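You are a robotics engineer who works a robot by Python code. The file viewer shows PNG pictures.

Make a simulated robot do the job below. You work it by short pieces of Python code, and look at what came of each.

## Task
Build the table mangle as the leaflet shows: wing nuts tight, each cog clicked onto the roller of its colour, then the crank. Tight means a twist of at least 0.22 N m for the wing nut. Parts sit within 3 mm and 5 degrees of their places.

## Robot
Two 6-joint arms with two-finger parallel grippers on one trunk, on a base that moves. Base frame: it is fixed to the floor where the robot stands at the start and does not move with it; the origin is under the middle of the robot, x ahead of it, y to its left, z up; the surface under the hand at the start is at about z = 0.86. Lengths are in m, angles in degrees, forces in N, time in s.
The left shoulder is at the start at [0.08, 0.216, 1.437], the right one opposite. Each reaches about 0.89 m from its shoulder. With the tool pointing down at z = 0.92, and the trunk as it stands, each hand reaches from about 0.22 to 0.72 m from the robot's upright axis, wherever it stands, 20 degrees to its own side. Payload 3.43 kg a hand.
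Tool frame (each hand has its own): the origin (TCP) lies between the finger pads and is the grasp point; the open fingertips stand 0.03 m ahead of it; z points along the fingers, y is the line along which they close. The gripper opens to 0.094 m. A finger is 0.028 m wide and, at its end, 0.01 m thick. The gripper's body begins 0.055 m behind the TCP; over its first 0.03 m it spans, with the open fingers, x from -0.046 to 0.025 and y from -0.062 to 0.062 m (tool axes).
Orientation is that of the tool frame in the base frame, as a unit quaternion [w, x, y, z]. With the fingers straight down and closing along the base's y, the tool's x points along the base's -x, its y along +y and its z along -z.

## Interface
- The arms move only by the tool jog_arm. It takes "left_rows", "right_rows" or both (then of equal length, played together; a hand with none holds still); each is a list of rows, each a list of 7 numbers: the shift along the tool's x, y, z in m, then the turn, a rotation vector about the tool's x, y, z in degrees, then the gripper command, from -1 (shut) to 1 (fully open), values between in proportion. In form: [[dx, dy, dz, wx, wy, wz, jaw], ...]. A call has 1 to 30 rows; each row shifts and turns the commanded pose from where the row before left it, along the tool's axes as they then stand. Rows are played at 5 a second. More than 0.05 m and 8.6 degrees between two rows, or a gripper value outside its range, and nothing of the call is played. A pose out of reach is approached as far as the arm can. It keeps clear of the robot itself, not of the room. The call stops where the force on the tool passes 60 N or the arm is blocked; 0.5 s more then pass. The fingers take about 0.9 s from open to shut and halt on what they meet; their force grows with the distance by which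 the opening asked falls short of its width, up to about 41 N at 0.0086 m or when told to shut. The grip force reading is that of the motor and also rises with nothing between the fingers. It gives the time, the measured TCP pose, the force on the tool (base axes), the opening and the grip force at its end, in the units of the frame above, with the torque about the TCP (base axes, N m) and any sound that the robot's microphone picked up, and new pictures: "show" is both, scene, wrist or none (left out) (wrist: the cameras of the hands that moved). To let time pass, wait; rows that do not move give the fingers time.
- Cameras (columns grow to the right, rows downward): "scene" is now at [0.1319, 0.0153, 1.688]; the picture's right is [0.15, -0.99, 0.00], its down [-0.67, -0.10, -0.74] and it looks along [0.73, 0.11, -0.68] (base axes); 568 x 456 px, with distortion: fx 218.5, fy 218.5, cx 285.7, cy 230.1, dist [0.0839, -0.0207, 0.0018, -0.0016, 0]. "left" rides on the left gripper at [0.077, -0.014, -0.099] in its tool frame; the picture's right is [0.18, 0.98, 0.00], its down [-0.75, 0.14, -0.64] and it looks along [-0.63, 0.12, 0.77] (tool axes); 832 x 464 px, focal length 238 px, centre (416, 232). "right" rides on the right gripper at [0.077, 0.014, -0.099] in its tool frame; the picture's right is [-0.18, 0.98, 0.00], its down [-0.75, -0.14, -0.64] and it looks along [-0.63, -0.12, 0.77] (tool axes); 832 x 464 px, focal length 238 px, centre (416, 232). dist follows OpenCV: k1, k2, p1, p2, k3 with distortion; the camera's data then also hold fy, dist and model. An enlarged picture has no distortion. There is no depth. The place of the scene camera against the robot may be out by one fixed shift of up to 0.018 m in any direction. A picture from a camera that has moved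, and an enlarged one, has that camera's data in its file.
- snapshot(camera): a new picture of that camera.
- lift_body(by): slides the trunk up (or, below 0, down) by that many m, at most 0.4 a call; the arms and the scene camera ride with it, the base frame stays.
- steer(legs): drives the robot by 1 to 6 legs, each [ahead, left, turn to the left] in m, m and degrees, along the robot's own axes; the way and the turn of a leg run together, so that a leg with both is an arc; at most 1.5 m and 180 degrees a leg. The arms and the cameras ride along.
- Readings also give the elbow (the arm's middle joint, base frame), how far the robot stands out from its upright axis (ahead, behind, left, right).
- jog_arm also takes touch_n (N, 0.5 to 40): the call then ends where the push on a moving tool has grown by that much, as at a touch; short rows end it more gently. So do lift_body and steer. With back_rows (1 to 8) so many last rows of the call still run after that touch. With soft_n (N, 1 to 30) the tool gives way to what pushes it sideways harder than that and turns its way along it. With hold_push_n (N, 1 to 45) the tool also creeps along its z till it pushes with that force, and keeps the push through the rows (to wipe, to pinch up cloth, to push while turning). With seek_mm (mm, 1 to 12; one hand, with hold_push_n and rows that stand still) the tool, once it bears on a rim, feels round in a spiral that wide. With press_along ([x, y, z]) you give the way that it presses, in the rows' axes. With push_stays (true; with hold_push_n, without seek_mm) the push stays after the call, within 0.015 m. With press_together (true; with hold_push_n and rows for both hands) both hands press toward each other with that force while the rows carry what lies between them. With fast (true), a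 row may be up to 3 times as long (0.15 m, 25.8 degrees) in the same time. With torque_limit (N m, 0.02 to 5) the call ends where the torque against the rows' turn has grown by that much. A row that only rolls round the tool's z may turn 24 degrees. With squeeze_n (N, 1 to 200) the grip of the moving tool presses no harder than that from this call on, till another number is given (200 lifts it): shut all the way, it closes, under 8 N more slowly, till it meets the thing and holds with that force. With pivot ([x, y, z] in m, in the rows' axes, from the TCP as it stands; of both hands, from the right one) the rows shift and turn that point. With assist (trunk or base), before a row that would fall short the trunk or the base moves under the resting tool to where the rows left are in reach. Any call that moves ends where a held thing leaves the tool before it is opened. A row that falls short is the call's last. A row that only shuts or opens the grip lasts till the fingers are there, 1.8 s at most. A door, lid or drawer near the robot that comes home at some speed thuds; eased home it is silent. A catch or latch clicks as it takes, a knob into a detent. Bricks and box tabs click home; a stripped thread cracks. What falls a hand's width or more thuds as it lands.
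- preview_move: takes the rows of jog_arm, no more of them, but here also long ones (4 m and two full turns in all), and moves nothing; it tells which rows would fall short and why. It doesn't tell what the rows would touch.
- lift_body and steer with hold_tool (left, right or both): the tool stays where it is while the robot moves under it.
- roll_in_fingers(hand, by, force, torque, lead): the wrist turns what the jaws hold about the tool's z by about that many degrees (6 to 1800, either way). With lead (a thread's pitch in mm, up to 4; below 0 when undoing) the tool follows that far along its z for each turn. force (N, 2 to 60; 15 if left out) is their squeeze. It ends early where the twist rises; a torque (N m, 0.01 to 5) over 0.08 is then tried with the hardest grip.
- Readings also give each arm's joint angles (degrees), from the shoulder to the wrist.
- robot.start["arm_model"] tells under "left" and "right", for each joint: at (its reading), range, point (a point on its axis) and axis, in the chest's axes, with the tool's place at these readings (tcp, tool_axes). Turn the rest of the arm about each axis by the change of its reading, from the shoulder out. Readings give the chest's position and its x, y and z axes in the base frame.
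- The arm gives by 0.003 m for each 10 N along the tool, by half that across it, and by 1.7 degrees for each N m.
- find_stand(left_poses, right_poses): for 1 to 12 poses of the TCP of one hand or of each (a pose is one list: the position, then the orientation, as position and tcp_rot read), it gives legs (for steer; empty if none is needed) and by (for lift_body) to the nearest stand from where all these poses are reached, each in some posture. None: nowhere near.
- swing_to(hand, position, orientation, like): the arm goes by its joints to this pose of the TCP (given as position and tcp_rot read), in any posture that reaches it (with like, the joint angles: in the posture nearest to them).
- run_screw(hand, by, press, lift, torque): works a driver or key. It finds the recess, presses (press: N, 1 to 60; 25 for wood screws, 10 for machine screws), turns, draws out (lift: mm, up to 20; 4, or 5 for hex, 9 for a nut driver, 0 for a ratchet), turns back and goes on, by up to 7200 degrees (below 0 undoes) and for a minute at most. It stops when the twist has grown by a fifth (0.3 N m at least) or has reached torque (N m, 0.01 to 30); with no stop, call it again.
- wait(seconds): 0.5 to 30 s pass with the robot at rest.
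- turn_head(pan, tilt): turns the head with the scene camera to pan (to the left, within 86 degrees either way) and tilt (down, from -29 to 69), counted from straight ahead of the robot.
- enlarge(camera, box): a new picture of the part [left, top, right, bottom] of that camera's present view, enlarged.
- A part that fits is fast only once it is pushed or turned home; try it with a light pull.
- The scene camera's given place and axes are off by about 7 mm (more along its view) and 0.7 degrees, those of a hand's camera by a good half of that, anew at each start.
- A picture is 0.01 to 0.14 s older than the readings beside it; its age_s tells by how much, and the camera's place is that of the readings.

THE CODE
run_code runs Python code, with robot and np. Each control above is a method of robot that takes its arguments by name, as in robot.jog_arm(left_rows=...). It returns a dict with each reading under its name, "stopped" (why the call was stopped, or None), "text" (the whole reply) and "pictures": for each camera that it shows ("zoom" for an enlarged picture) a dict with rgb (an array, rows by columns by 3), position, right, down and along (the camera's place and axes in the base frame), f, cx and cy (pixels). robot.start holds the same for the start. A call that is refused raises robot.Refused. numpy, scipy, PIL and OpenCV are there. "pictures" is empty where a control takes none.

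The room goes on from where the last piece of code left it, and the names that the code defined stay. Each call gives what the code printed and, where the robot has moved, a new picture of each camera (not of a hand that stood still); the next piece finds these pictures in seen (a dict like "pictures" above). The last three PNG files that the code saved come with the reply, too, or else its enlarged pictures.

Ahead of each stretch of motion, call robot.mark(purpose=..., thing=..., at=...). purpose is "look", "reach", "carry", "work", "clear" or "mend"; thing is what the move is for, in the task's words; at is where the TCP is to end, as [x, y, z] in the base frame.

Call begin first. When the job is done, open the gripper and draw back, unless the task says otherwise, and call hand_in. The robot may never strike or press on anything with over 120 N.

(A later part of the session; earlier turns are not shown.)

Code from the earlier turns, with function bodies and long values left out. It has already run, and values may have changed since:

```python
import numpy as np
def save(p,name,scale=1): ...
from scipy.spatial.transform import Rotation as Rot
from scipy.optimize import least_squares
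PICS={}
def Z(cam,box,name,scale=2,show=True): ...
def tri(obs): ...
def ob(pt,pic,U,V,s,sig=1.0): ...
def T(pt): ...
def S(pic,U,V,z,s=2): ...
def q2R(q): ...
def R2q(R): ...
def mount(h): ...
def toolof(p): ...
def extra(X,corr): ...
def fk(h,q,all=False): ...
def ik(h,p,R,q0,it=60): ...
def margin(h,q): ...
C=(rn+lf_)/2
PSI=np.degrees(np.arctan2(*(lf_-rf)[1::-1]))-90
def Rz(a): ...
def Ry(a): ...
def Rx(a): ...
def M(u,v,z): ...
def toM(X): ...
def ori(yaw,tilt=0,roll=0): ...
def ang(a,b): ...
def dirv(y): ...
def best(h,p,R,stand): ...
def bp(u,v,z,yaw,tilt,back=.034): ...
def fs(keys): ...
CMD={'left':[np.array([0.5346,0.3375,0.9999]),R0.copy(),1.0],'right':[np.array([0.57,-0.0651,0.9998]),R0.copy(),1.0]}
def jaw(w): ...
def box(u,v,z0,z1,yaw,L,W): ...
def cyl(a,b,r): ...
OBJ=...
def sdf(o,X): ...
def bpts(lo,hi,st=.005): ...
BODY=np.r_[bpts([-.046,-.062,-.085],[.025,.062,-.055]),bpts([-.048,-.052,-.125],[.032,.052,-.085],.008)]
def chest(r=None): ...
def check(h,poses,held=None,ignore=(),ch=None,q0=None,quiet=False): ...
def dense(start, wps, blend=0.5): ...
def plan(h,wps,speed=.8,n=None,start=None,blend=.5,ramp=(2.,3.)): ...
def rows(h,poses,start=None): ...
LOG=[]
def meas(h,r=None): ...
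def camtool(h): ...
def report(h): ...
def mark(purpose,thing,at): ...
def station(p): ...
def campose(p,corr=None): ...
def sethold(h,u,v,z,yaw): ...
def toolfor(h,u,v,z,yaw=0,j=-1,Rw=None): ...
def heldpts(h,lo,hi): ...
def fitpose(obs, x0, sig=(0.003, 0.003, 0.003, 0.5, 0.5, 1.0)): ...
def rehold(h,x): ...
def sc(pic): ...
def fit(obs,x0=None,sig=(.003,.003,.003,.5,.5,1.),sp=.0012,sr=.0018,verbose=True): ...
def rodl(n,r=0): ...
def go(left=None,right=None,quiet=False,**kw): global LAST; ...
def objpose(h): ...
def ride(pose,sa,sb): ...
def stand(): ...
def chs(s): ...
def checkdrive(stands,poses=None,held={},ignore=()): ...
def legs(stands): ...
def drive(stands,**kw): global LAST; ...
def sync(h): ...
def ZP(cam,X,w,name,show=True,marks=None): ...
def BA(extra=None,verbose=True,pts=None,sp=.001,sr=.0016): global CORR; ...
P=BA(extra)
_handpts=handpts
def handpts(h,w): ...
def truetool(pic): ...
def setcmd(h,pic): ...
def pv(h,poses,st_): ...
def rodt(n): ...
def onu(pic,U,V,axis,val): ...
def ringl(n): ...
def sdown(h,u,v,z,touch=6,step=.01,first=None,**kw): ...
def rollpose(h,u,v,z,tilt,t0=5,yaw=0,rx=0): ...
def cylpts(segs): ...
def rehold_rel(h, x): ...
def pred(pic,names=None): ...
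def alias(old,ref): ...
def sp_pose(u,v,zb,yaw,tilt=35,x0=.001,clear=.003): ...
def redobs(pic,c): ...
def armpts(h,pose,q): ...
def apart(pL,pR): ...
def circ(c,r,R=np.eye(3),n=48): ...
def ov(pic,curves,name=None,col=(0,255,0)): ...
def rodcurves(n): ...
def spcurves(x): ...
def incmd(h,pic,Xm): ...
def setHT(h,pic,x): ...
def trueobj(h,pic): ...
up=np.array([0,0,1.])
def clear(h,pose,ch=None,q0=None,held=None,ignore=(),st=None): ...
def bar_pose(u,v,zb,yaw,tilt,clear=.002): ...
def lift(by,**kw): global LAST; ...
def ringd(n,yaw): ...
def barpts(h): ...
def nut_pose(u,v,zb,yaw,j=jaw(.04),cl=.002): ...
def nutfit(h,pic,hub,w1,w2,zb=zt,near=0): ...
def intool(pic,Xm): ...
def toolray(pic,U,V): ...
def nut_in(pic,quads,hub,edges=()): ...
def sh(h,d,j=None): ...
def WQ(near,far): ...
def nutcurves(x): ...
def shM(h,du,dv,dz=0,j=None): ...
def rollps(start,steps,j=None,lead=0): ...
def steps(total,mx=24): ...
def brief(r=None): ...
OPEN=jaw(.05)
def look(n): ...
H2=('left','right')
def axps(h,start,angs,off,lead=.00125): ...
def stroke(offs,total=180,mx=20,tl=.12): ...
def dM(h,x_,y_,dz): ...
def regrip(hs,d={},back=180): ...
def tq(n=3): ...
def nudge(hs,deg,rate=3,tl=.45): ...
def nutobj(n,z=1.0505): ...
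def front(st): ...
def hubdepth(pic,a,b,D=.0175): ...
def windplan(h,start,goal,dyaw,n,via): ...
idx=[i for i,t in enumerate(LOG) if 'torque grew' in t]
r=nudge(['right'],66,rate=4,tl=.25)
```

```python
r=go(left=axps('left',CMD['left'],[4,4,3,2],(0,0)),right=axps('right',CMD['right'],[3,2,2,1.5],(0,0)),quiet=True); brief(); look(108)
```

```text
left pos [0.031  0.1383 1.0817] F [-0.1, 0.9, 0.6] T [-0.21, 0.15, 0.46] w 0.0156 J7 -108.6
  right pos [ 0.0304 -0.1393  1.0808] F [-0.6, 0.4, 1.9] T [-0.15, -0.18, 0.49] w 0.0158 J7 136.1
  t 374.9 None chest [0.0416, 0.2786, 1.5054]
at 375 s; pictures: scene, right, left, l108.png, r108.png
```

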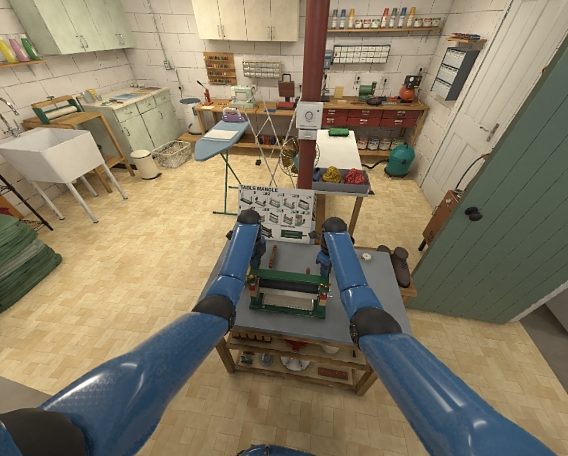

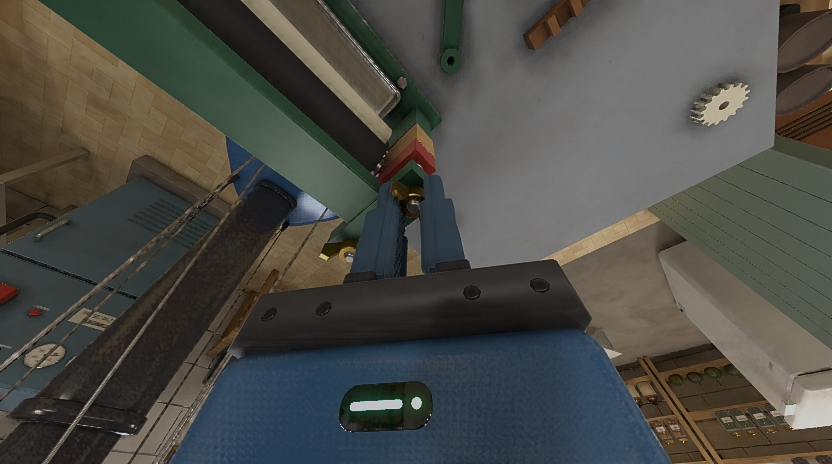

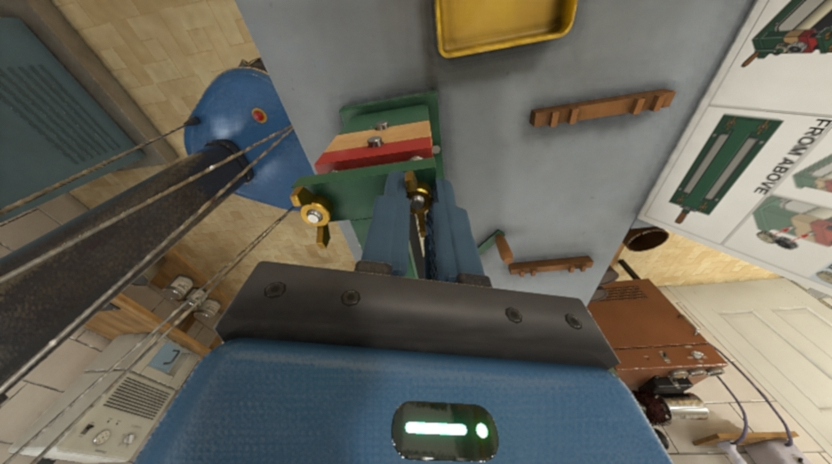

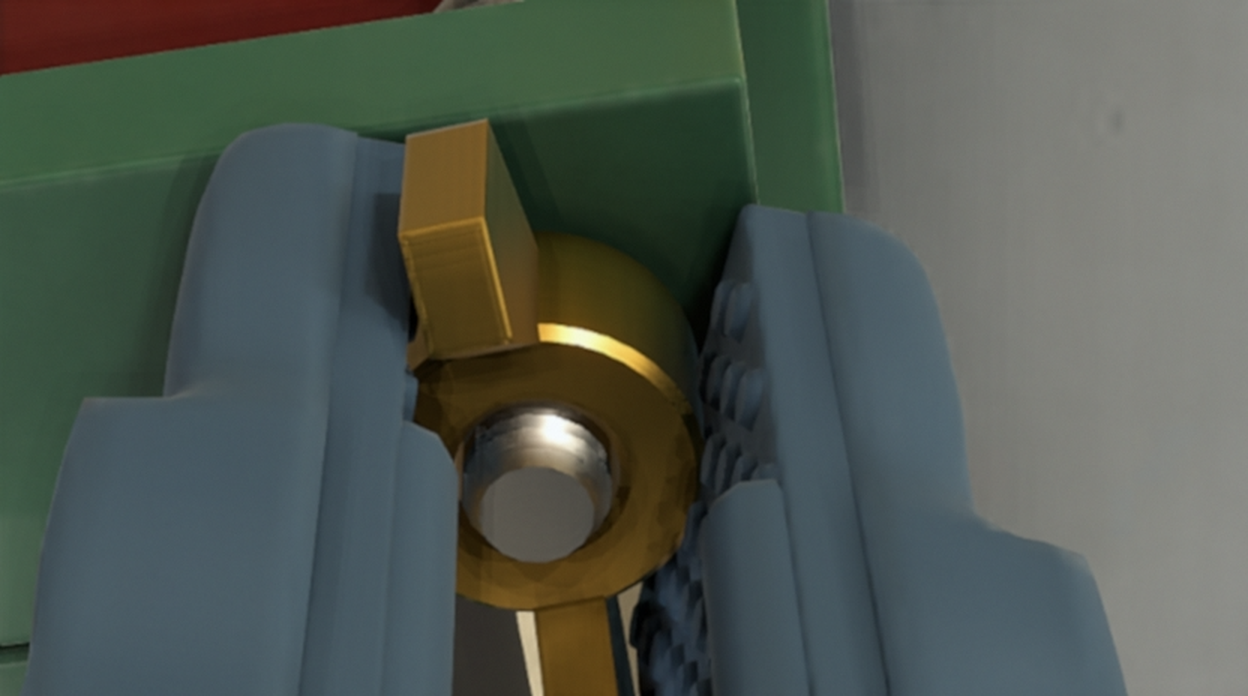

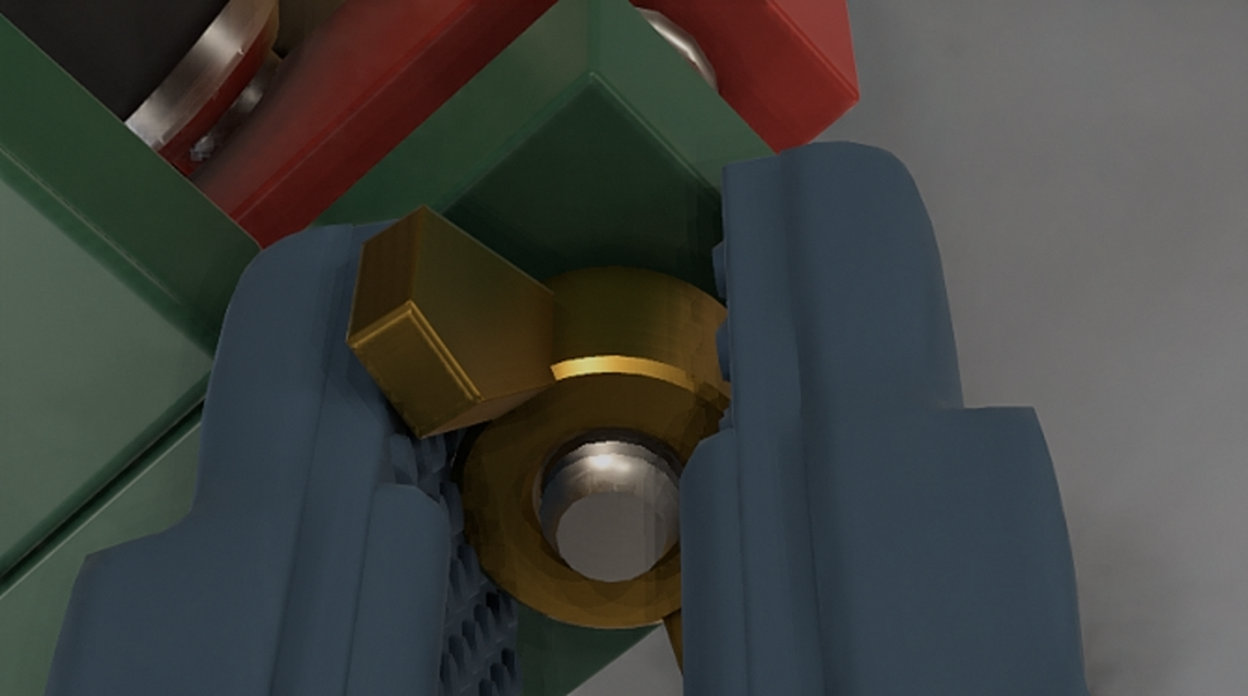

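```python
nutobj('LF'); nutobj('RF')
Z('right',[390,0,530,78],'r109',1.5); Z('right',[670,74,770,130],'r110',1.5); Z('left',[460,220,540,265],'l109',1.5)
print([k for k in PICS if k.startswith('s')])
```

```text
['scene0', 's0m', 's0l', 's0r', 's0n', 's0rn', 's0shaft', 's0base', 's1r', 's1rn', 's2', 's3', 's4', 's5', 's7a', 's7b', 's10', 's11', 's12', 's13', 's15a', 's15b', 's16a', 's16b', 's19', 's20', 's21', 's25', 's26', 's30', 's31a', 's31b', 's32b', 's33', 's34', 's36', 's37', 's40', 's40l', 'sfull', 's42', 's43', 's44', 's45', 's46', 's54', 's55', 's61', 's63', 's63a', 's63b', 's64a', 's64b', 's65', 's65b', 's66', 's71', 's72', 's73r', 's73l', 's86']
at 375 s; pictures: r109.png, r110.png, l109.png
```

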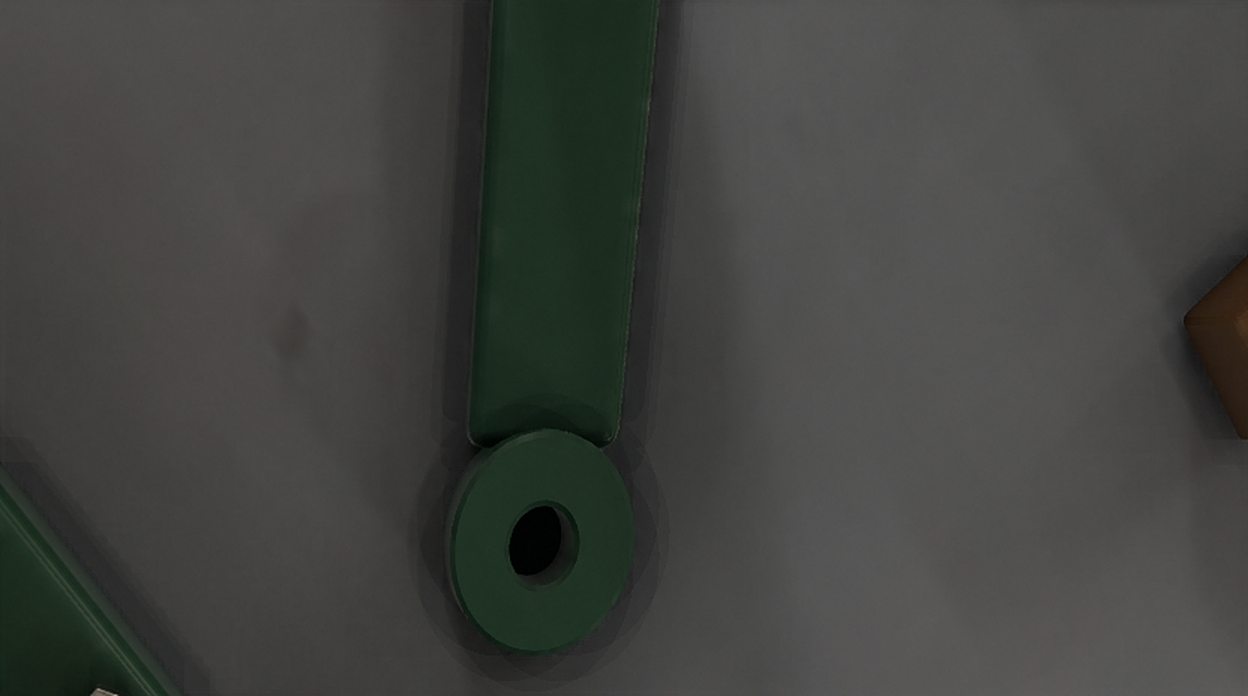

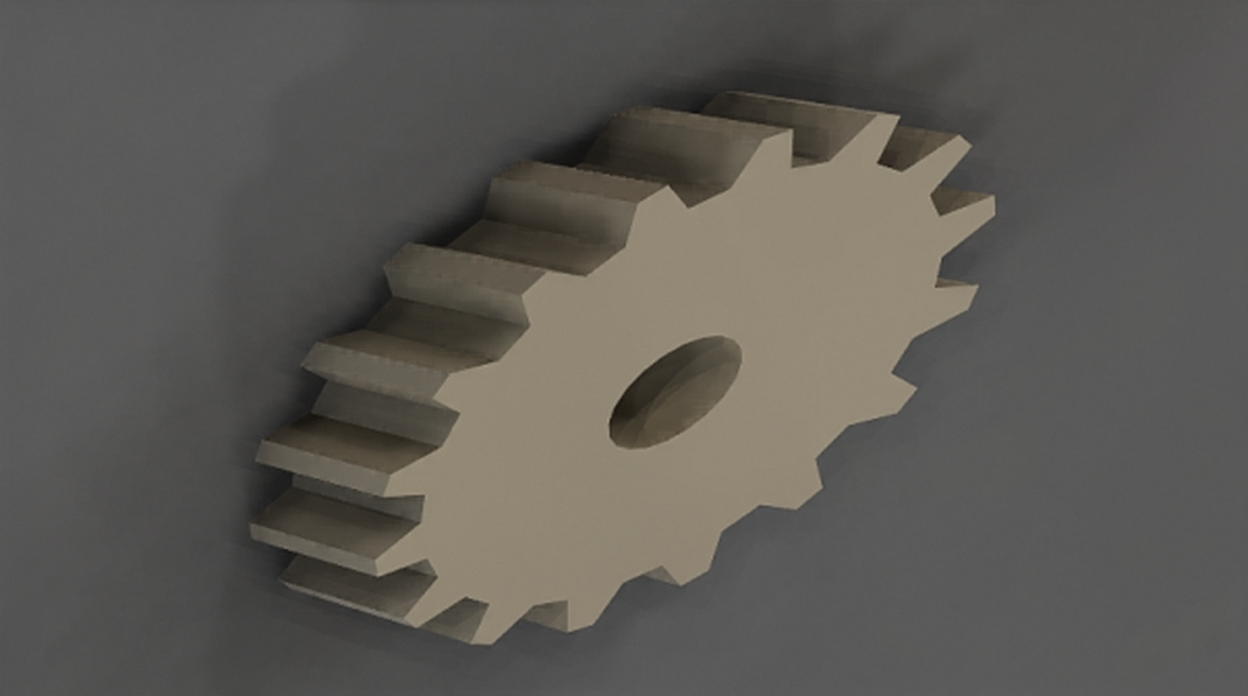

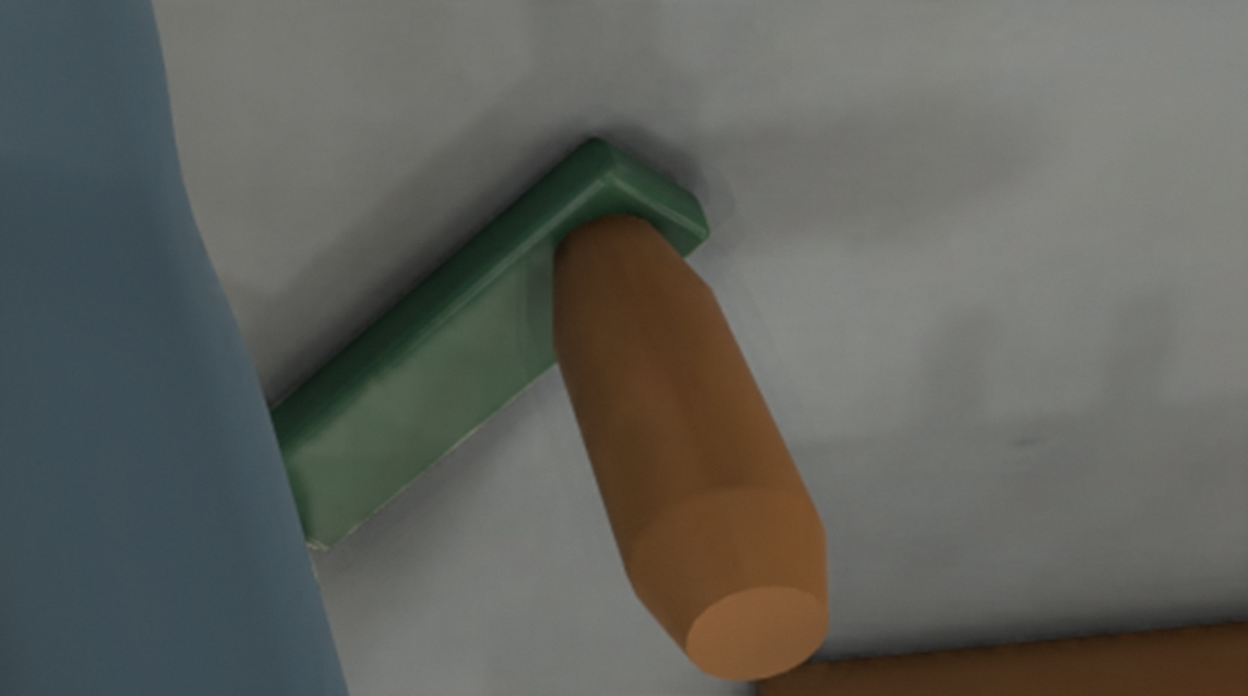

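```python
Z('scene',[236,184,320,246],'s110',2); Z('scene',[225,205,365,300],'s111',2); save(PICS['r87'],'r87.png',1.5)
```

```text
at 375 s; pictures: s110.png, s111.png, r87.png
```

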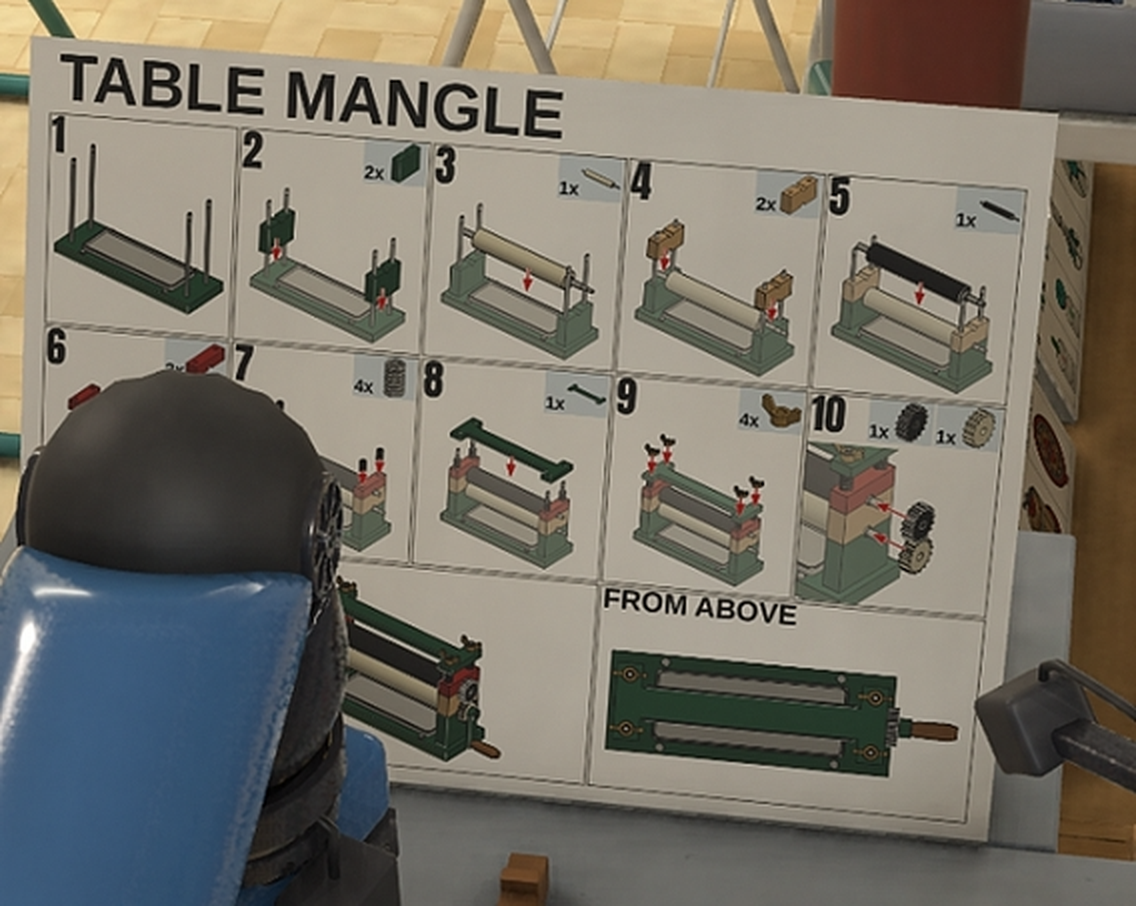

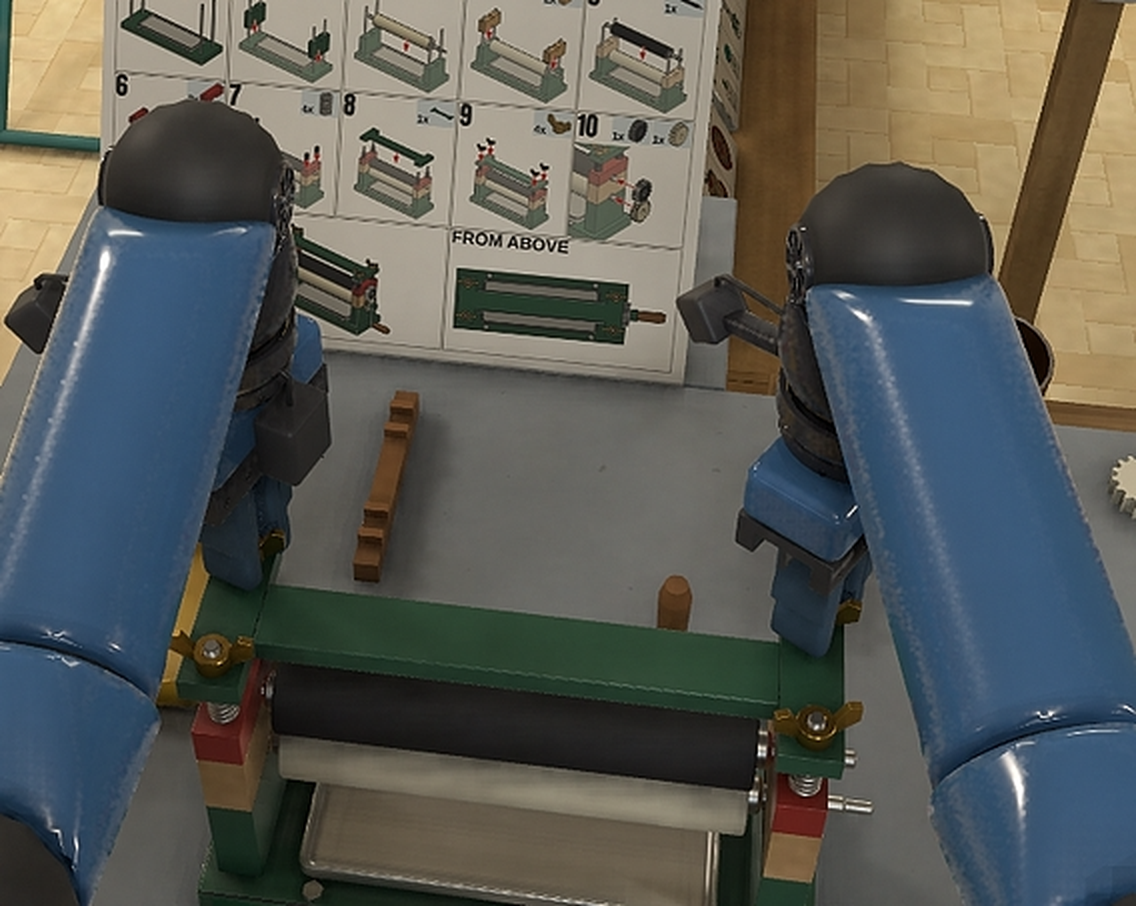

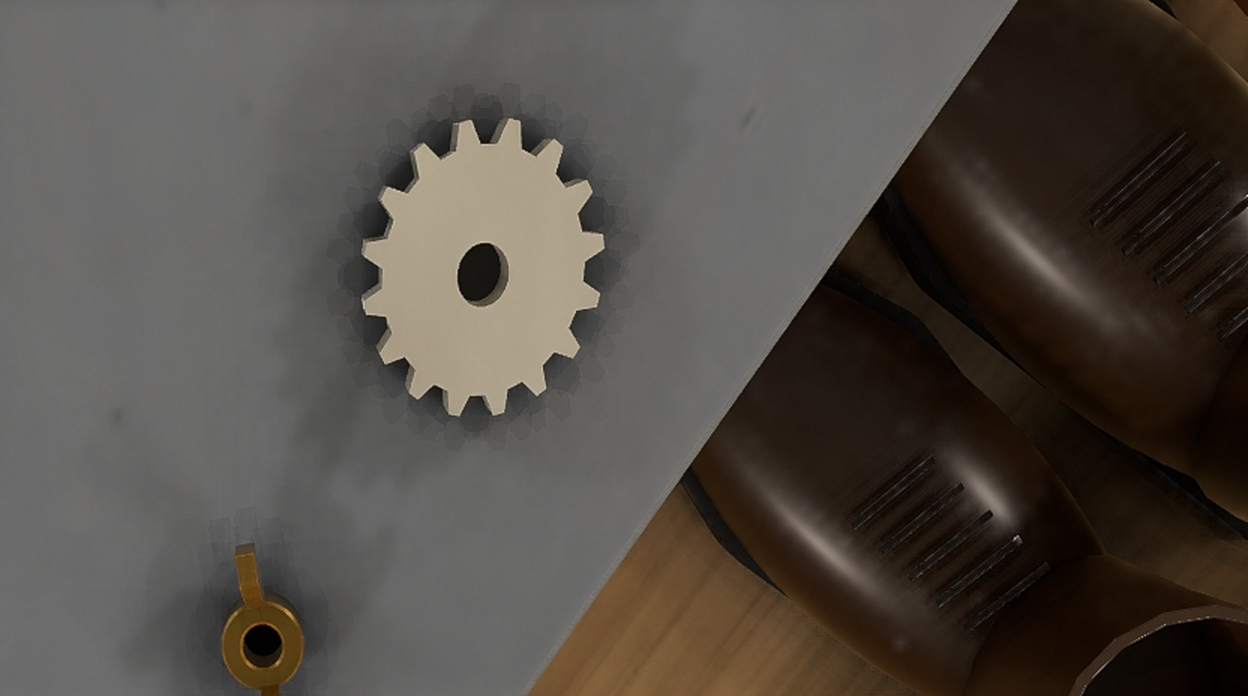

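```python
import cv2
def cogoutline(pic,seed,z,thr=None,dark=False):
    im=PICS[pic]['rgb'].astype(float); s=sc(pic); g=im.mean(2)
    m=((g<thr) if dark else (g>thr)).astype(np.uint8); n,lab=cv2.connectedComponents(m); k=lab[int(seed[1]/s),int(seed[0]/s)]
    cs,hi=cv2.findContours((lab==k).astype(np.uint8),cv2.RETR_CCOMP,cv2.CHAIN_APPROX_NONE); cs=sorted(cs,key=len,reverse=True)
    return [np.array([onu(pic,(a[0][0]+.5)*s,(a[0][1]+.5)*s,2,z) for a in c]) for c in cs[:2]]
print(PICS['r87']['rgb'][130,300],PICS['r87']['rgb'][130,200])
o,hh=cogoutline('r87',(440,220),.8742,145)
c=o[:,:2].mean(0); rr=np.linalg.norm(o[:,:2]-c,axis=1); th=np.arctan2(*(o[:,:2]-c).T[::-1])
print(c,np.percentile(rr,[2,10,25,50,75,90,98])*1e3); ch=hh[:,:2].mean(0); print(ch,np.linalg.norm(hh[:,:2]-ch,axis=1).mean()*2e3)
for n in(15,16,17): a=np.sum((rr-rr.mean())*np.exp(1j*n*th)); print(n,abs(a)/len(rr)*1e3,np.degrees(np.angle(a))/n)
# crank
x=fit([('P','crH','r109',543,543),('P','cogW','r110',676,392),('P','tRF','r108',612,535),('P','cRo','r108',594,73),('P','tLF','l108',539,514),('P','cLo','l108',740,80),('P','crT','l109',756,633,.5)],sp=.004,sr=.003)
for zz in(.866,.868,.870): print(zz,[onu('r109',*q,2,zz)[:2] for q in((472,440),(618,440),(492,0),(658,0))])
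print('hub',np.linalg.norm(onu('r109',452,545,2,.874)-onu('r109',634,540,2,.874)),'hole',np.linalg.norm(onu('r109',506,546,2,.874)-onu('r109',580,540,2,.874)))
a=onu('l109',597,138,2,.860); print(a,onu('l109',610,178,0,a[0]),onu('l109',610,178,1,a[1]))
a=onu('r110',256,460,2,.860); print(a,onu('r110',385,494,0,a[0]),onu('r110',385,494,1,a[1]))
```

```text
[175 163 140] [93 92 91]
[ 0.3111 -0.3744] [17.8933 18.3167 19.1699 20.3218 21.654  22.5701 23.1373]
[ 0.3116 -0.3751] 9.936318468074159
15 0.19041587948625135 -7.652766747043858
16 0.6967157803982951 0.9051795284646014
17 0.3337076097628434 -2.2387432481844307
pose [0. 0. 0. 0. 0. 0.] sd [3. 3. 3.] [0.5 0.5 1. ]
 res [ -9.5  30.3   2.2 -10.5  42.3  43.9 -66.1 -49.2   1.1   1.1  -0.9  -1.2  -0.2  -0.4]
  left [ 3.6  0.2 -1.4] [-0.12 -0.13 -0.01]
  right [ -8.  -16.9  -1.4] [ 2.46 -1.97  0.52]
0.866 [array([ 0.1027, -0.1146]), array([ 0.1155, -0.1262]), array([ 0.1276, -0.0865]), array([ 0.1408, -0.0984])]
0.868 [array([ 0.1025, -0.1146]), array([ 0.1153, -0.126 ]), array([ 0.1273, -0.0866]), array([ 0.1404, -0.0985])]
0.87 [array([ 0.1024, -0.1145]), array([ 0.115 , -0.1259]), array([ 0.127 , -0.0866]), array([ 0.1401, -0.0985])]
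hub 0.02142281555791214 hole 0.008694955564835249
[ 0.1433 -0.0645  0.86  ] [ 0.1433 -0.0655  0.8658] [ 0.1429 -0.0645  0.8669]
[ 0.2894 -0.3629  0.86  ] [ 0.2894 -0.3638  0.8731] [ 0.2887 -0.3629  0.8742]
at 375 s; pictures: none, as the robot has not moved
```

```python
x=fit([('P','crH','r109',543,543),('P','cogW','r110',676,392),('P','tRF','r108',612,535),('P','cRi','r108',594,73)],sp=.004,sr=.003)
for zz in(.866,.868): print(zz,[onu('r109',*q,2,zz)[:2] for q in((472,440),(618,440),(492,0),(658,0))])
print('hub',np.linalg.norm(onu('r109',452,545,2,.874)-onu('r109',634,540,2,.874)),'hole',np.linalg.norm(onu('r109',506,546,2,.874)-onu('r109',580,540,2,.874)))
a=onu('r110',256,460,2,.860); print(a,onu('r110',385,494,0,a[0]),onu('r110',385,494,1,a[1]))
def cogfit(o,verbose=True):
    def prof(th,ph,rt,rr,wt,wr):
        a=np.abs(((th-ph)*16/(2*np.pi)+.5)%1-.5)*22.5
        return np.interp(a,[0,wt,wr,11.25],[rt,rt,rr,rr])
    bst=None
    for ph in np.radians([0,6,12,17]):
        f=lambda y:(np.linalg.norm(o[:,:2]-y[:2],axis=1)-prof(np.arctan2(o[:,1]-y[1],o[:,0]-y[0]),*y[2:]))*1e3
        s=least_squares(f,[*(o[:,:2].max(0)+o[:,:2].min(0))/2,ph,.0228,.019,2.5,7],loss='soft_l1',f_scale=.2,x_scale=[.001,.001,.02,.001,.001,1,1])
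        if bst is None or s.cost<bst.cost: bst=s
    y=bst.x
    if verbose: print('centre',y[:2],'phase',round(np.degrees(y[2])%22.5,2),'tip',round(y[3]*1e3,2),'root',round(y[4]*1e3,2),'half widths',np.round(y[5:],1),'rms',np.round(np.std(bst.fun),2))
    return y
o,hh=cogoutline('r87',(440,220),.8742,145); y=cogfit(o); print(hh[:,:2].mean(0),(hh.max(0)-hh.min(0))*1e3)
```

```text
pose [0. 0. 0. 0. 0. 0.] sd [3. 3. 3.] [0.5 0.5 1. ]
 res [ 0.8  1.  -0.  -0.6 -0.1  1.3 -0.7 -0.9]
  right [ 1.4  3.2 -0.2] [-0.07  0.04  0.1 ]
0.866 [array([ 0.1003, -0.1091]), array([ 0.1131, -0.1208]), array([ 0.1252, -0.081 ]), array([ 0.1384, -0.0931])]
0.868 [array([ 0.1002, -0.1089]), array([ 0.1129, -0.1206]), array([ 0.125, -0.081]), array([ 0.1381, -0.093 ])]
hub 0.021607495334515888 hole 0.008767423893458788
[ 0.29   -0.3658  0.86  ] [ 0.29   -0.3655  0.8741] [ 0.2902 -0.3658  0.8738]
centre [ 0.3116 -0.3751] phase 0.91 tip 22.35 root 18.74 half widths [2.4 6.4] rms 0.18
[ 0.3116 -0.3751] [10.1167  9.8994  0.    ]
at 375 s; pictures: none, as the robot has not moved
```

```python
RP=ori(90,90,180); print(np.round(Rz(PSI).T@RP,2))
cB=toM(P['cogB']); cW=toM(P['cogW']); cH=toM(P['crH'])
def bm(p,R,st): 
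    m,q=best('right',p,R,st); return m
poses={'placeB':(M(0,-.187,.9865),RP),'preB':(M(0,-.23,.9865),RP),'placeW':(M(0,-.187,.9445),RP),'preW':(M(0,-.25,.9445),RP),
 'pickB':(M(cB[0],cB[1],.894),ori(-60,0)),'upB':(M(cB[0],cB[1],.96),ori(-60,0)),'pickW':(M(cW[0],cW[1],.894),ori(-60,0)),'upW':(M(cW[0],cW[1],.96),ori(-60,0)),
 'pickC':(M(cH[0],cH[1],.893),ori(47,0)),'upC':(M(cH[0]+.03,cH[1]-.08,.97),ori(47,0))}
for st in [(-.46,-.2,26,-.06),(-.46,-.2,26,0),(-.4,-.15,0,-.06),(-.38,-.15,0,0),(-.42,-.3,15,-.03),(-.46,-.35,30,-.06),(-.4,-.1,-10,-.03),(-.4,-.25,0,-.06)]:
    print(st,round(front(st),3),{k:round(bm(*v,st)) for k,v in poses.items()}, np.round(best('right',*poses['placeW'],st)[1]) if bm(*poses['placeW'],st)>-99 else '')
```

```text
[[-0.  1.  0.]
 [ 0. -0.  1.]
 [ 1.  0. -0.]]
(-0.46, -0.2, 26, -0.06) -0.116 {'placeB': 19, 'preB': 10, 'placeW': 19, 'preW': 7, 'pickB': 4, 'upB': -10, 'pickW': 29, 'upW': 16, 'pickC': 8, 'upC': -5} [ 32.  -8.   0.  93. -91.  96. -96.]
(-0.46, -0.2, 26, 0) -0.116 {'placeB': 19, 'preB': 11, 'placeW': 19, 'preW': 8, 'pickB': 15, 'upB': 2, 'pickW': -99, 'upW': 27, 'pickC': 19, 'upC': 5} [  32.   -5.    0.   78.  -92.   96. -107.]
(-0.4, -0.15, 0, -0.06) -0.14 {'placeB': 20, 'preB': 13, 'placeW': 20, 'preW': 10, 'pickB': 3, 'upB': -10, 'pickW': -99, 'upW': 23, 'pickC': 11, 'upC': -3} [  5.  -4.   0.  89. -90.  95. -96.]
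(-0.38, -0.15, 0, 0) -0.12 {'placeB': 20, 'preB': 12, 'placeW': 20, 'preW': 9, 'pickB': 15, 'upB': 2, 'pickW': -99, 'upW': 30, 'pickC': 20, 'upC': 6} [   5.   -4.    0.   77.  -91.   95. -107.]
(-0.42, -0.3, 15, -0.03) -0.107 {'placeB': 43, 'preB': 35, 'placeW': 43, 'preW': 31, 'pickB': 8, 'upB': -4, 'pickW': 18, 'upW': 22, 'pickC': 21, 'upC': 5} [  -3.   -6.    0.   85.  -86.   72. -102.]
(-0.46, -0.35, 30, -0.06) -0.107 {'placeB': 45, 'preB': 37, 'placeW': 45, 'preW': 33, 'pickB': 3, 'upB': -10, 'pickW': 30, 'upW': 16, 'pickC': 16, 'upC': 0} [ 10.  -7.   0.  92. -88.  70. -96.]
(-0.4, -0.1, -10, -0.03) -0.104 {'placeB': 15, 'preB': 8, 'placeW': 15, 'preW': 6, 'pickB': 8, 'upB': -4, 'pickW': -99, 'upW': -99, 'pickC': 17, 'upC': 5} [   0.    4.    0.   74.  -92.  100. -102.]
(-0.4, -0.25, 0, -0.06) -0.14 {'placeB': 38, 'preB': 30, 'placeW': 38, 'preW': 27, 'pickB': 3, 'upB': -10, 'pickW': -99, 'upW': 26, 'pickC': 17, 'upC': 2} [-13.  -3.   0.  88. -89.  77. -96.]
at 375 s; pictures: none, as the robot has not moved
```

```python
S2=(-.452,-.32,24,-.03); print(front(S2))
O0=dict(OBJ)
OBJ['cogBm']=('cyl',np.array([0,-.153,.9865]),np.array([0,-.168,.9865]),.023); OBJ['cogWm']=('cyl',np.array([0,-.153,.9445]),np.array([0,-.168,.9445]),.023)
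def allclear(h,pose,st,ignore=(),lim=.025):
    m,q=best(h,pose[0],pose[1],st)
    if q is None: return 'unreach'
    o,Rb=chs(st); p,R,j=pose; pts=fk(h,q,True)[2]@Rb.T+o; parts={k:(v@R.T+p,0) for k,v in _handpts(h,(j+1)*.047).items()}
    parts['wrist']=(np.linspace(p-R[:,2]*.15,p-R[:,2]*.205,4),.052); parts['fore']=(np.linspace(pts[3],pts[5],16),.055); w={}
    for k,(X,r) in parts.items():
        X=(X-C)@Rz(PSI)
        for n,o_ in OBJ.items():
            if n in ignore or (k,n) in ignore: continue
            d=sdf(o_,X).min()-r
            if d<lim: w[k+'-'+n]=round(d*1e3)
    return round(m),dict(sorted(w.items(),key=lambda a:a[1])[:6])
print(BODY.min(0),BODY.max(0))
for z in(-.06,-.08,-.09,-.1,-.12,-.14): m=np.abs(BODY[:,2]-z)<.008; print(z,BODY[m].min(0)[:2],BODY[m].max(0)[:2]) if m.any() else 0
for yaw,shift,lean,tilt in((47.5,0,0,0),(47.5,.006,0,0),(55,.005,0,0),(62,.005,0,0),(47.5,.005,6,0),(47.5,.005,-6,0),(47.5,.005,-10,0),(47.5,.005,0,-6),(47.5,.005,0,-12),(-132.5,0,0,0),(-132.5,.005,0,8),(-132.5,.005,0,15)):
    R=ori(yaw,tilt)@Rot.from_euler('x',lean,degrees=True).as_matrix(); tip=M(cH[0]+shift*.676,cH[1]+shift*.737,.863)
    print(yaw,shift,lean,tilt,allclear('right',(tip-R[:,2]*.03,R,jaw(.036)),S2,ignore=(('fing','table'),)))
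```

```text
-0.11350968342876336
[-0.048 -0.051 -0.125] [ 0.032  0.051 -0.055]
-0.06 [-0.046 -0.051] [0.025 0.051]
-0.08 [-0.048 -0.051] [0.032 0.051]
-0.09 [-0.048 -0.051] [0.032 0.051]
-0.1 [-0.048 -0.051] [0.032 0.051]
-0.12 [-0.048 -0.051] [0.032 0.051]
47.5 0 0 0 (21, {'fore-nRF': -23, 'fore-rodRF': -9, 'cam-cogBm': -6, 'cam-wR': -5, 'cam-rR': -5, 'fore-barR': -2})
47.5 0.006 0 0 (22, {'fore-nRF': -22, 'cam-rR': -10, 'cam-wR': -9, 'fore-rodRF': -8, 'cam-cogBm': -5, 'cam-sp2': -3})
55 0.005 0 0 (22, {'fore-nRF': -22, 'fore-rodRF': -8, 'fore-barR': -2, 'cam-wR': 0, 'cam-rR': 0, 'cam-cogBm': 3})
62 0.005 0 0 (22, {'fore-nRF': -22, 'fore-rodRF': -8, 'fore-barR': -2, 'wrist-nRF': 3, 'body-wR': 5, 'body-rR': 5})
47.5 0.005 6 0 (22, {'fore-nRF': -27, 'fore-rodRF': -18, 'cam-wR': -12, 'cam-rR': -10, 'cam-cogBm': -7, 'fore-nRN': -6})
47.5 0.005 -6 0 (22, {'fore-nRF': -9, 'cam-wR': -1, 'cam-rR': 0, 'cam-cogBm': 5, 'fore-rodRF': 7, 'fore-barR': 7})
47.5 0.005 -10 0 (22, {'fore-nRF': 2, 'cam-wR': 7, 'cam-rR': 8, 'cam-cogBm': 12, 'fing-base': 15, 'fore-barR': 15})
47.5 0.005 0 -6 (20, {'fore-nRF': -17, 'cam-rR': -9, 'cam-cogBm': -4, 'fore-rodRF': -4, 'cam-sp2': -3, 'cam-wR': -2})
47.5 0.005 0 -12 (21, {'cam-rR': -8, 'fore-nRF': -6, 'cam-barR': -4, 'cam-sp2': -3, 'cam-rodRF': 0, 'cam-cogBm': 3})
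-132.5 0 0 0 (-3, {'fore-nRF': -23, 'fore-rodRF': -9, 'body-wR': -4, 'body-rR': -4, 'fore-barR': -2, 'wrist-nRF': -1})
-132.5 0.005 0 8 (-4, {'fore-nRF': -14, 'fore-rodRF': -1, 'fore-barR': 8, 'fing-base': 13, 'body-wR': 13, 'body-gR': 16})
-132.5 0.005 0 15 (-4, {'fore-nRF': 3, 'body-crank': 13, 'fing-base': 15, 'fore-rodRF': 16, 'fing-crank': 21, 'body-wR': 24})
at 375 s; pictures: none, as the robot has not moved
```

```python
for st in [(-.456,-.32,24,.069),(-.456,-.28,24,.069)]:
  print(st,front(st))
  for yaw,shift,lean,tilt in((47.5,.005,-8,0),(47.5,.005,-12,0),(55,.005,-6,0),(55,.005,-9,0),(62,.005,0,0),(66,.005,0,0),(66,.009,0,0),(62,.005,-4,0),(72,.005,0,0),(47.5,.025,0,0),(55,.025,0,0),(47.5,.03,0,0)):
    R=ori(yaw,tilt)@Rot.from_euler('x',lean,degrees=True).as_matrix(); tip=M(cH[0]+shift*.676,cH[1]+shift*.737,.864)
    print(yaw,shift,lean,tilt,allclear('right',(tip-R[:,2]*.03,R,jaw(.036)),st,ignore=(('fing','table'),),lim=.02))
  print({k:round(bm(*v,st)) for k,v in poses.items()})
```

```text
(-0.456, -0.32, 24, 0.069) -0.11750968342876333
47.5 0.005 -8 0 (19, {'cam-wR': 2, 'cam-rR': 3, 'cam-cogBm': 8, 'cam-barR': 13, 'fing-base': 15, 'body-wR': 15})
47.5 0.005 -12 0 unreach
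55 0.005 -6 0 (17, {'cam-wR': 7, 'cam-rR': 8, 'body-wR': 10, 'body-rR': 11, 'fing-base': 13, 'fore-nRF': 13})
55 0.005 -9 0 unreach
62 0.005 0 0 (26, {'fore-nRF': -1, 'wrist-nRF': 3, 'body-wR': 5, 'body-rR': 5, 'cam-wR': 7, 'cam-rR': 7})
66 0.005 0 0 (26, {'fore-nRF': -1, 'body-wR': 2, 'body-rR': 2, 'wrist-nRF': 3, 'wrist-barR': 7, 'fing-base': 9})
66 0.009 0 0 (22, {'fore-nRF': 1, 'body-wR': 5, 'body-rR': 5, 'wrist-nRF': 6, 'cam-wR': 9, 'cam-rR': 9})
62 0.005 -4 0 (18, {'body-wR': 6, 'body-rR': 6, 'fore-nRF': 9, 'fing-base': 11, 'cam-wR': 12, 'cam-rR': 13})
72 0.005 0 0 (26, {'fore-nRF': -1, 'body-wR': 0, 'body-rR': 0, 'wrist-nRF': 3, 'body-gR': 5, 'wrist-barR': 7})
47.5 0.025 0 0 unreach
55 0.025 0 0 unreach
47.5 0.03 0 0 unreach
{'placeB': 41, 'preB': 34, 'placeW': 40, 'preW': 30, 'pickB': 26, 'upB': 14, 'pickW': -99, 'upW': -99, 'pickC': 30, 'upC': 22}
(-0.456, -0.28, 24, 0.069) -0.11750968342876333
47.5 0.005 -8 0 (39, {'cam-wR': 2, 'cam-rR': 3, 'cam-cogBm': 8, 'fore-nRF': 9, 'cam-barR': 13, 'fing-base': 15})
47.5 0.005 -12 0 (36, {'cam-wR': 11, 'cam-rR': 11, 'cam-cogBm': 16, 'fing-base': 17, 'body-wR': 18, 'body-rR': 18})
55 0.005 -6 0 (39, {'fore-nRF': 5, 'cam-wR': 7, 'cam-rR': 8, 'body-wR': 10, 'body-rR': 11, 'fing-base': 13})
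55 0.005 -9 0 (36, {'fore-nRF': 12, 'cam-wR': 13, 'fing-base': 14, 'body-wR': 14, 'body-rR': 14, 'cam-rR': 14})
62 0.005 0 0 (39, {'fore-nRF': -7, 'wrist-nRF': 3, 'body-wR': 5, 'body-rR': 5, 'cam-wR': 7, 'cam-rR': 7})
66 0.005 0 0 (39, {'fore-nRF': -7, 'body-wR': 2, 'body-rR': 2, 'wrist-nRF': 3, 'wrist-barR': 7, 'fore-rodRF': 7})
66 0.009 0 0 (40, {'fore-nRF': -6, 'body-wR': 5, 'body-rR': 5, 'wrist-nRF': 6, 'cam-wR': 9, 'cam-rR': 9})
62 0.005 -4 0 (39, {'fore-nRF': 1, 'body-wR': 6, 'body-rR': 6, 'fing-base': 11, 'cam-wR': 12, 'cam-rR': 13})
72 0.005 0 0 (39, {'fore-nRF': -7, 'body-wR': 0, 'body-rR': 0, 'wrist-nRF': 3, 'body-gR': 5, 'wrist-barR': 7})
47.5 0.025 0 0 (32, {'cam-wR': -8, 'cam-rR': -8, 'cam-cogBm': -4, 'cam-sp2': -3, 'cam-rodRF': 0, 'cam-barR': 2})
55 0.025 0 0 (32, {'cam-wR': -1, 'cam-rR': -1, 'fore-nRF': 4, 'cam-cogBm': 6, 'cam-sp2': 8, 'cam-rodRF': 10})
47.5 0.03 0 0 (28, {'cam-wR': -8, 'cam-rR': -8, 'cam-sp2': -2, 'cam-cogBm': -1, 'cam-rodRF': 1, 'cam-barR': 1})
{'placeB': 34, 'preB': 27, 'placeW': 34, 'preW': 23, 'pickB': 26, 'upB': 14, 'pickW': -99, 'upW': -99, 'pickC': 39, 'upC': 20}
at 375 s; pictures: none, as the robot has not moved
```

```python
for st in [(-.457,-.29,24,.069),(-.457,-.27,24,.069),(-.457,-.30,24,.06)]:
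  print(st,front(st))
  for yaw,shift,lat in((58,.003,.011),(62,.003,.011),(60,.003,.015),(62,.003,.015)):
    R=ori(yaw,0); tip=M(cH[0],cH[1],.863)-R[:,0]*shift-R[:,1]*lat
    print(yaw,shift,lat,allclear('right',(tip-R[:,2]*.03,R,jaw(.028+2*lat)),st,ignore=(('fing','table'),),lim=.02))
  print({k:round(bm(*v,st)) for k,v in poses.items()},[round(bm(*poses['pickW'],st[:3]+(l,))) for l in(-.02,-.04,-.06)])
```

```text
(-0.457, -0.29, 24, 0.069) -0.11850968342876333
58 0.003 0.011 (38, {'fore-nRF': -3, 'body-wR': 6, 'body-rR': 6, 'wrist-nRF': 9, 'cam-wR': 10, 'cam-rR': 10})
62 0.003 0.011 (38, {'fore-nRF': -2, 'body-wR': 6, 'body-rR': 6, 'wrist-nRF': 9, 'fing-base': 10, 'body-gR': 11})
60 0.003 0.015 (37, {'fore-nRF': 0, 'body-wR': 9, 'body-rR': 9, 'fing-base': 11, 'wrist-nRF': 12, 'body-gR': 14})
62 0.003 0.015 (37, {'fore-nRF': 0, 'fing-base': 10, 'body-wR': 10, 'body-rR': 10, 'wrist-nRF': 12, 'body-gR': 14})
{'placeB': 36, 'preB': 29, 'placeW': 35, 'preW': 25, 'pickB': 26, 'upB': 14, 'pickW': -99, 'upW': -99, 'pickC': 40, 'upC': 21} [-99, 20, 31]
(-0.457, -0.27, 24, 0.069) -0.11850968342876333
58 0.003 0.011 (39, {'fore-nRF': -5, 'body-wR': 6, 'body-rR': 6, 'wrist-nRF': 9, 'cam-wR': 10, 'cam-rR': 10})
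62 0.003 0.011 (39, {'fore-nRF': -5, 'body-wR': 6, 'body-rR': 6, 'wrist-nRF': 9, 'fing-base': 10, 'fore-rodRF': 10})
60 0.003 0.015 (39, {'fore-nRF': -2, 'body-wR': 9, 'body-rR': 9, 'fing-base': 11, 'wrist-nRF': 12, 'fore-rodRF': 12})
62 0.003 0.015 (39, {'fore-nRF': -2, 'fing-base': 10, 'body-wR': 10, 'body-rR': 10, 'wrist-nRF': 12, 'fore-rodRF': 12})
{'placeB': 33, 'preB': 25, 'placeW': 32, 'preW': 22, 'pickB': 26, 'upB': 15, 'pickW': -99, 'upW': -99, 'pickC': 38, 'upC': 20} [-99, 24, 31]
(-0.457, -0.3, 24, 0.06) -0.11850968342876333
58 0.003 0.011 (39, {'fore-nRF': -3, 'body-wR': 6, 'body-rR': 6, 'wrist-nRF': 9, 'cam-wR': 10, 'cam-rR': 10})
62 0.003 0.011 (38, {'fore-nRF': -3, 'body-wR': 6, 'body-rR': 6, 'wrist-nRF': 9, 'fing-base': 10, 'body-gR': 11})
60 0.003 0.015 (38, {'fore-nRF': -1, 'body-wR': 9, 'body-rR': 9, 'fing-base': 11, 'wrist-nRF': 12, 'body-gR': 14})
62 0.003 0.015 (37, {'fore-nRF': 0, 'fing-base': 10, 'body-wR': 10, 'body-rR': 10, 'wrist-nRF': 12, 'body-gR': 14})
{'placeB': 38, 'preB': 30, 'placeW': 37, 'preW': 27, 'pickB': 25, 'upB': 13, 'pickW': -99, 'upW': -99, 'pickC': 39, 'upC': 19} [-99, 17, 30]
at 375 s; pictures: none, as the robot has not moved
```

```python
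S2=(-.457,-.30,24,.069)
OBJ.pop('cogBm'); OBJ.pop('cogWm')
def rise(h,dz,j): p,R,_=CMD[h]; return (p+up*dz,R,j)
oL=(CMD['left'][0],CMD['left'][1],OPEN); oR=(CMD['right'][0],CMD['right'][1],OPEN)
s0=stand()
rest=(M(s0[0]+.42,s0[1]+.33,1.05),ori(5,25),jaw(.05))
pL=[oL]+plan('left',[rise('left',.04,OPEN),(M(-.04,.20,1.13),ori(-75,8),OPEN),(M(-.14,.25,1.10),ori(-35,18),OPEN),rest],start=oL)
hov=(M(cB[0],cB[1],.965),ori(-90,0),jaw(.066))
pR=[oR]+plan('right',[rise('right',.04,OPEN),(M(0,-.23,1.12),ori(-110,0),jaw(.058)),(M(cB[0],cB[1]-.005,1.03),ori(-95,0),jaw(.066)),hov],start=oR)
print(len(pL),len(pR))
n=max(len(pL),len(pR))
pR=[oR]+plan('right',[rise('right',.04,OPEN),(M(0,-.23,1.12),ori(-110,0),jaw(.058)),(M(cB[0],cB[1]-.005,1.03),ori(-95,0),jaw(.066)),hov],start=oR,n=n-1)
check('left',pL,ignore=(('fing','nLF'),('fing','rodLF'),('fing','barL'))); check('right',pR,ignore=(('fing','nRF'),('fing','rodRF'),('fing','barR')))
for a,b in list(zip(pL,pR))[:6]: print(np.round(toM(a[0]),3),np.round(toM(b[0]),3))
print(robot.preview_move(left_rows=rows('left',pL),right_rows=rows('right',pR))['text'][:300])
```

```text
22 12
left rows 22 min margin (-2, 8, [12.0, 26.0, 0.0, 94.0, 10.0, -117.0, -75.0]) end q [24.0, -11.0, 0.0, 125.0, 8.0, -90.0, -17.0] | near: {'fing-nLN': (0, 0), 'fing-beam': (9, 0), 'fing-rodLN': (16, 0)}
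right rows 22 min margin (5, 10, [-5.0, 34.0, 0.0, 76.0, -0.0, -110.0, 111.0]) end q [1.0, 25.0, 0.0, 68.0, -0.0, -93.0, 88.0] | near: {'fing-beam': (2, 0), 'fing-nRN': (4, 0)}
[0.031 0.139 1.082] [ 0.031 -0.14   1.082]
[0.031 0.139 1.092] [ 0.031 -0.14   1.086]
[0.026 0.143 1.115] [ 0.031 -0.14   1.098]
[0.013 0.154 1.123] [ 0.03  -0.145  1.113]
[-0.     0.166  1.126] [ 0.025 -0.16   1.119]
[-0.013  0.177  1.127] [ 0.019 -0.175  1.121]
left hand would fall short: row 7, 8 (row 7: joint 5 at its end (1 is at the shoulder); short by 0.019 m and 7.0 degrees; another posture of the arm reaches the last pose; with assist the robot looks for a place from which the rows are in reach)
at 375 s; pictures: scene
```

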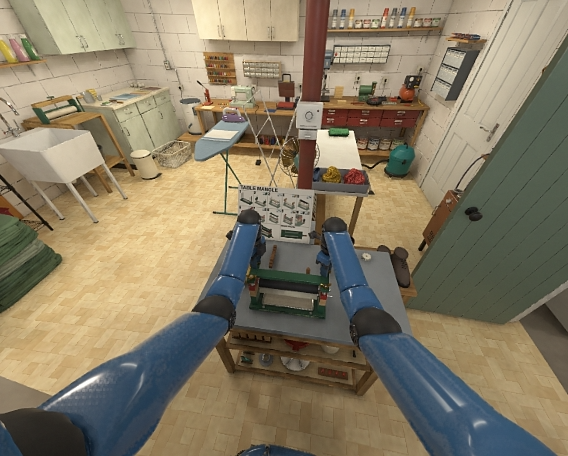

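```python
J=jaw(.044)
oL=(CMD['left'][0],CMD['left'][1],J); oR=(CMD['right'][0],CMD['right'][1],J)
rest=(M(s0[0]+.42,s0[1]+.33,1.05),ori(15,25,80),J)
wl=[rise('left',.05,J),(M(-.04,.19,1.13),ori(5,12,108),J),(M(-.14,.235,1.10),ori(10,22,92),J),rest]
wr=[rise('right',.05,J),(M(0,-.23,1.12),ori(-110,0),jaw(.058)),(M(cB[0],cB[1]-.005,1.03),ori(-95,0),jaw(.066)),hov]
pL=[oL]+plan('left',wl,start=oL,n=13); pR=[oR]+plan('right',wr,start=oR,n=13)
check('left',pL[1:],ignore=(('fing','nLF'),('fing','rodLF'),('fing','barL'))); check('right',pR[1:],ignore=(('fing','nRF'),('fing','rodRF'),('fing','barR')))
for a,b in list(zip(pL,pR))[:6]: print(np.round(toM(a[0]),3),np.round(toM(b[0]),3))
print(robot.preview_move(left_rows=rows('left',pL),right_rows=rows('right',pR))['text'][:300])
for h,p in(('left',pL),('right',pR)): rr=np.array(rows(h,p)); print(np.linalg.norm(rr[:,:3],axis=1).max(),np.linalg.norm(rr[:,3:6],axis=1).max())
```

```text
left rows 13 min margin (4, 3, [4.0, 29.0, 0.0, 91.0, 0.0, -111.0, -108.0]) end q [21.0, -11.0, 0.0, 125.0, 2.0, -89.0, -85.0] | near: {'fing-nLN': (7, 0), 'fing-beam': (13, 0)}
right rows 13 min margin (4, 4, [-8.0, 38.0, 0.0, 72.0, -0.0, -111.0, 119.0]) end q [1.0, 25.0, 0.0, 68.0, -0.0, -93.0, 88.0] | near: {'fing-nRN': (8, 0), 'fing-beam': (9, 0)}
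[0.031 0.139 1.082] [ 0.031 -0.14   1.082]
[0.031 0.139 1.091] [ 0.031 -0.14   1.089]
[0.03  0.14  1.116] [ 0.031 -0.14   1.112]
[0.007 0.156 1.131] [ 0.024 -0.163  1.127]
[-0.02   0.175  1.13 ] [ 0.014 -0.191  1.125]
[-0.049  0.192  1.126] [ 0.003 -0.217  1.116]
every row is in reach
0.03349123497860473 5.768302198735942
0.030068970496932988 4.241751053690845
at 375 s; pictures: scene
```

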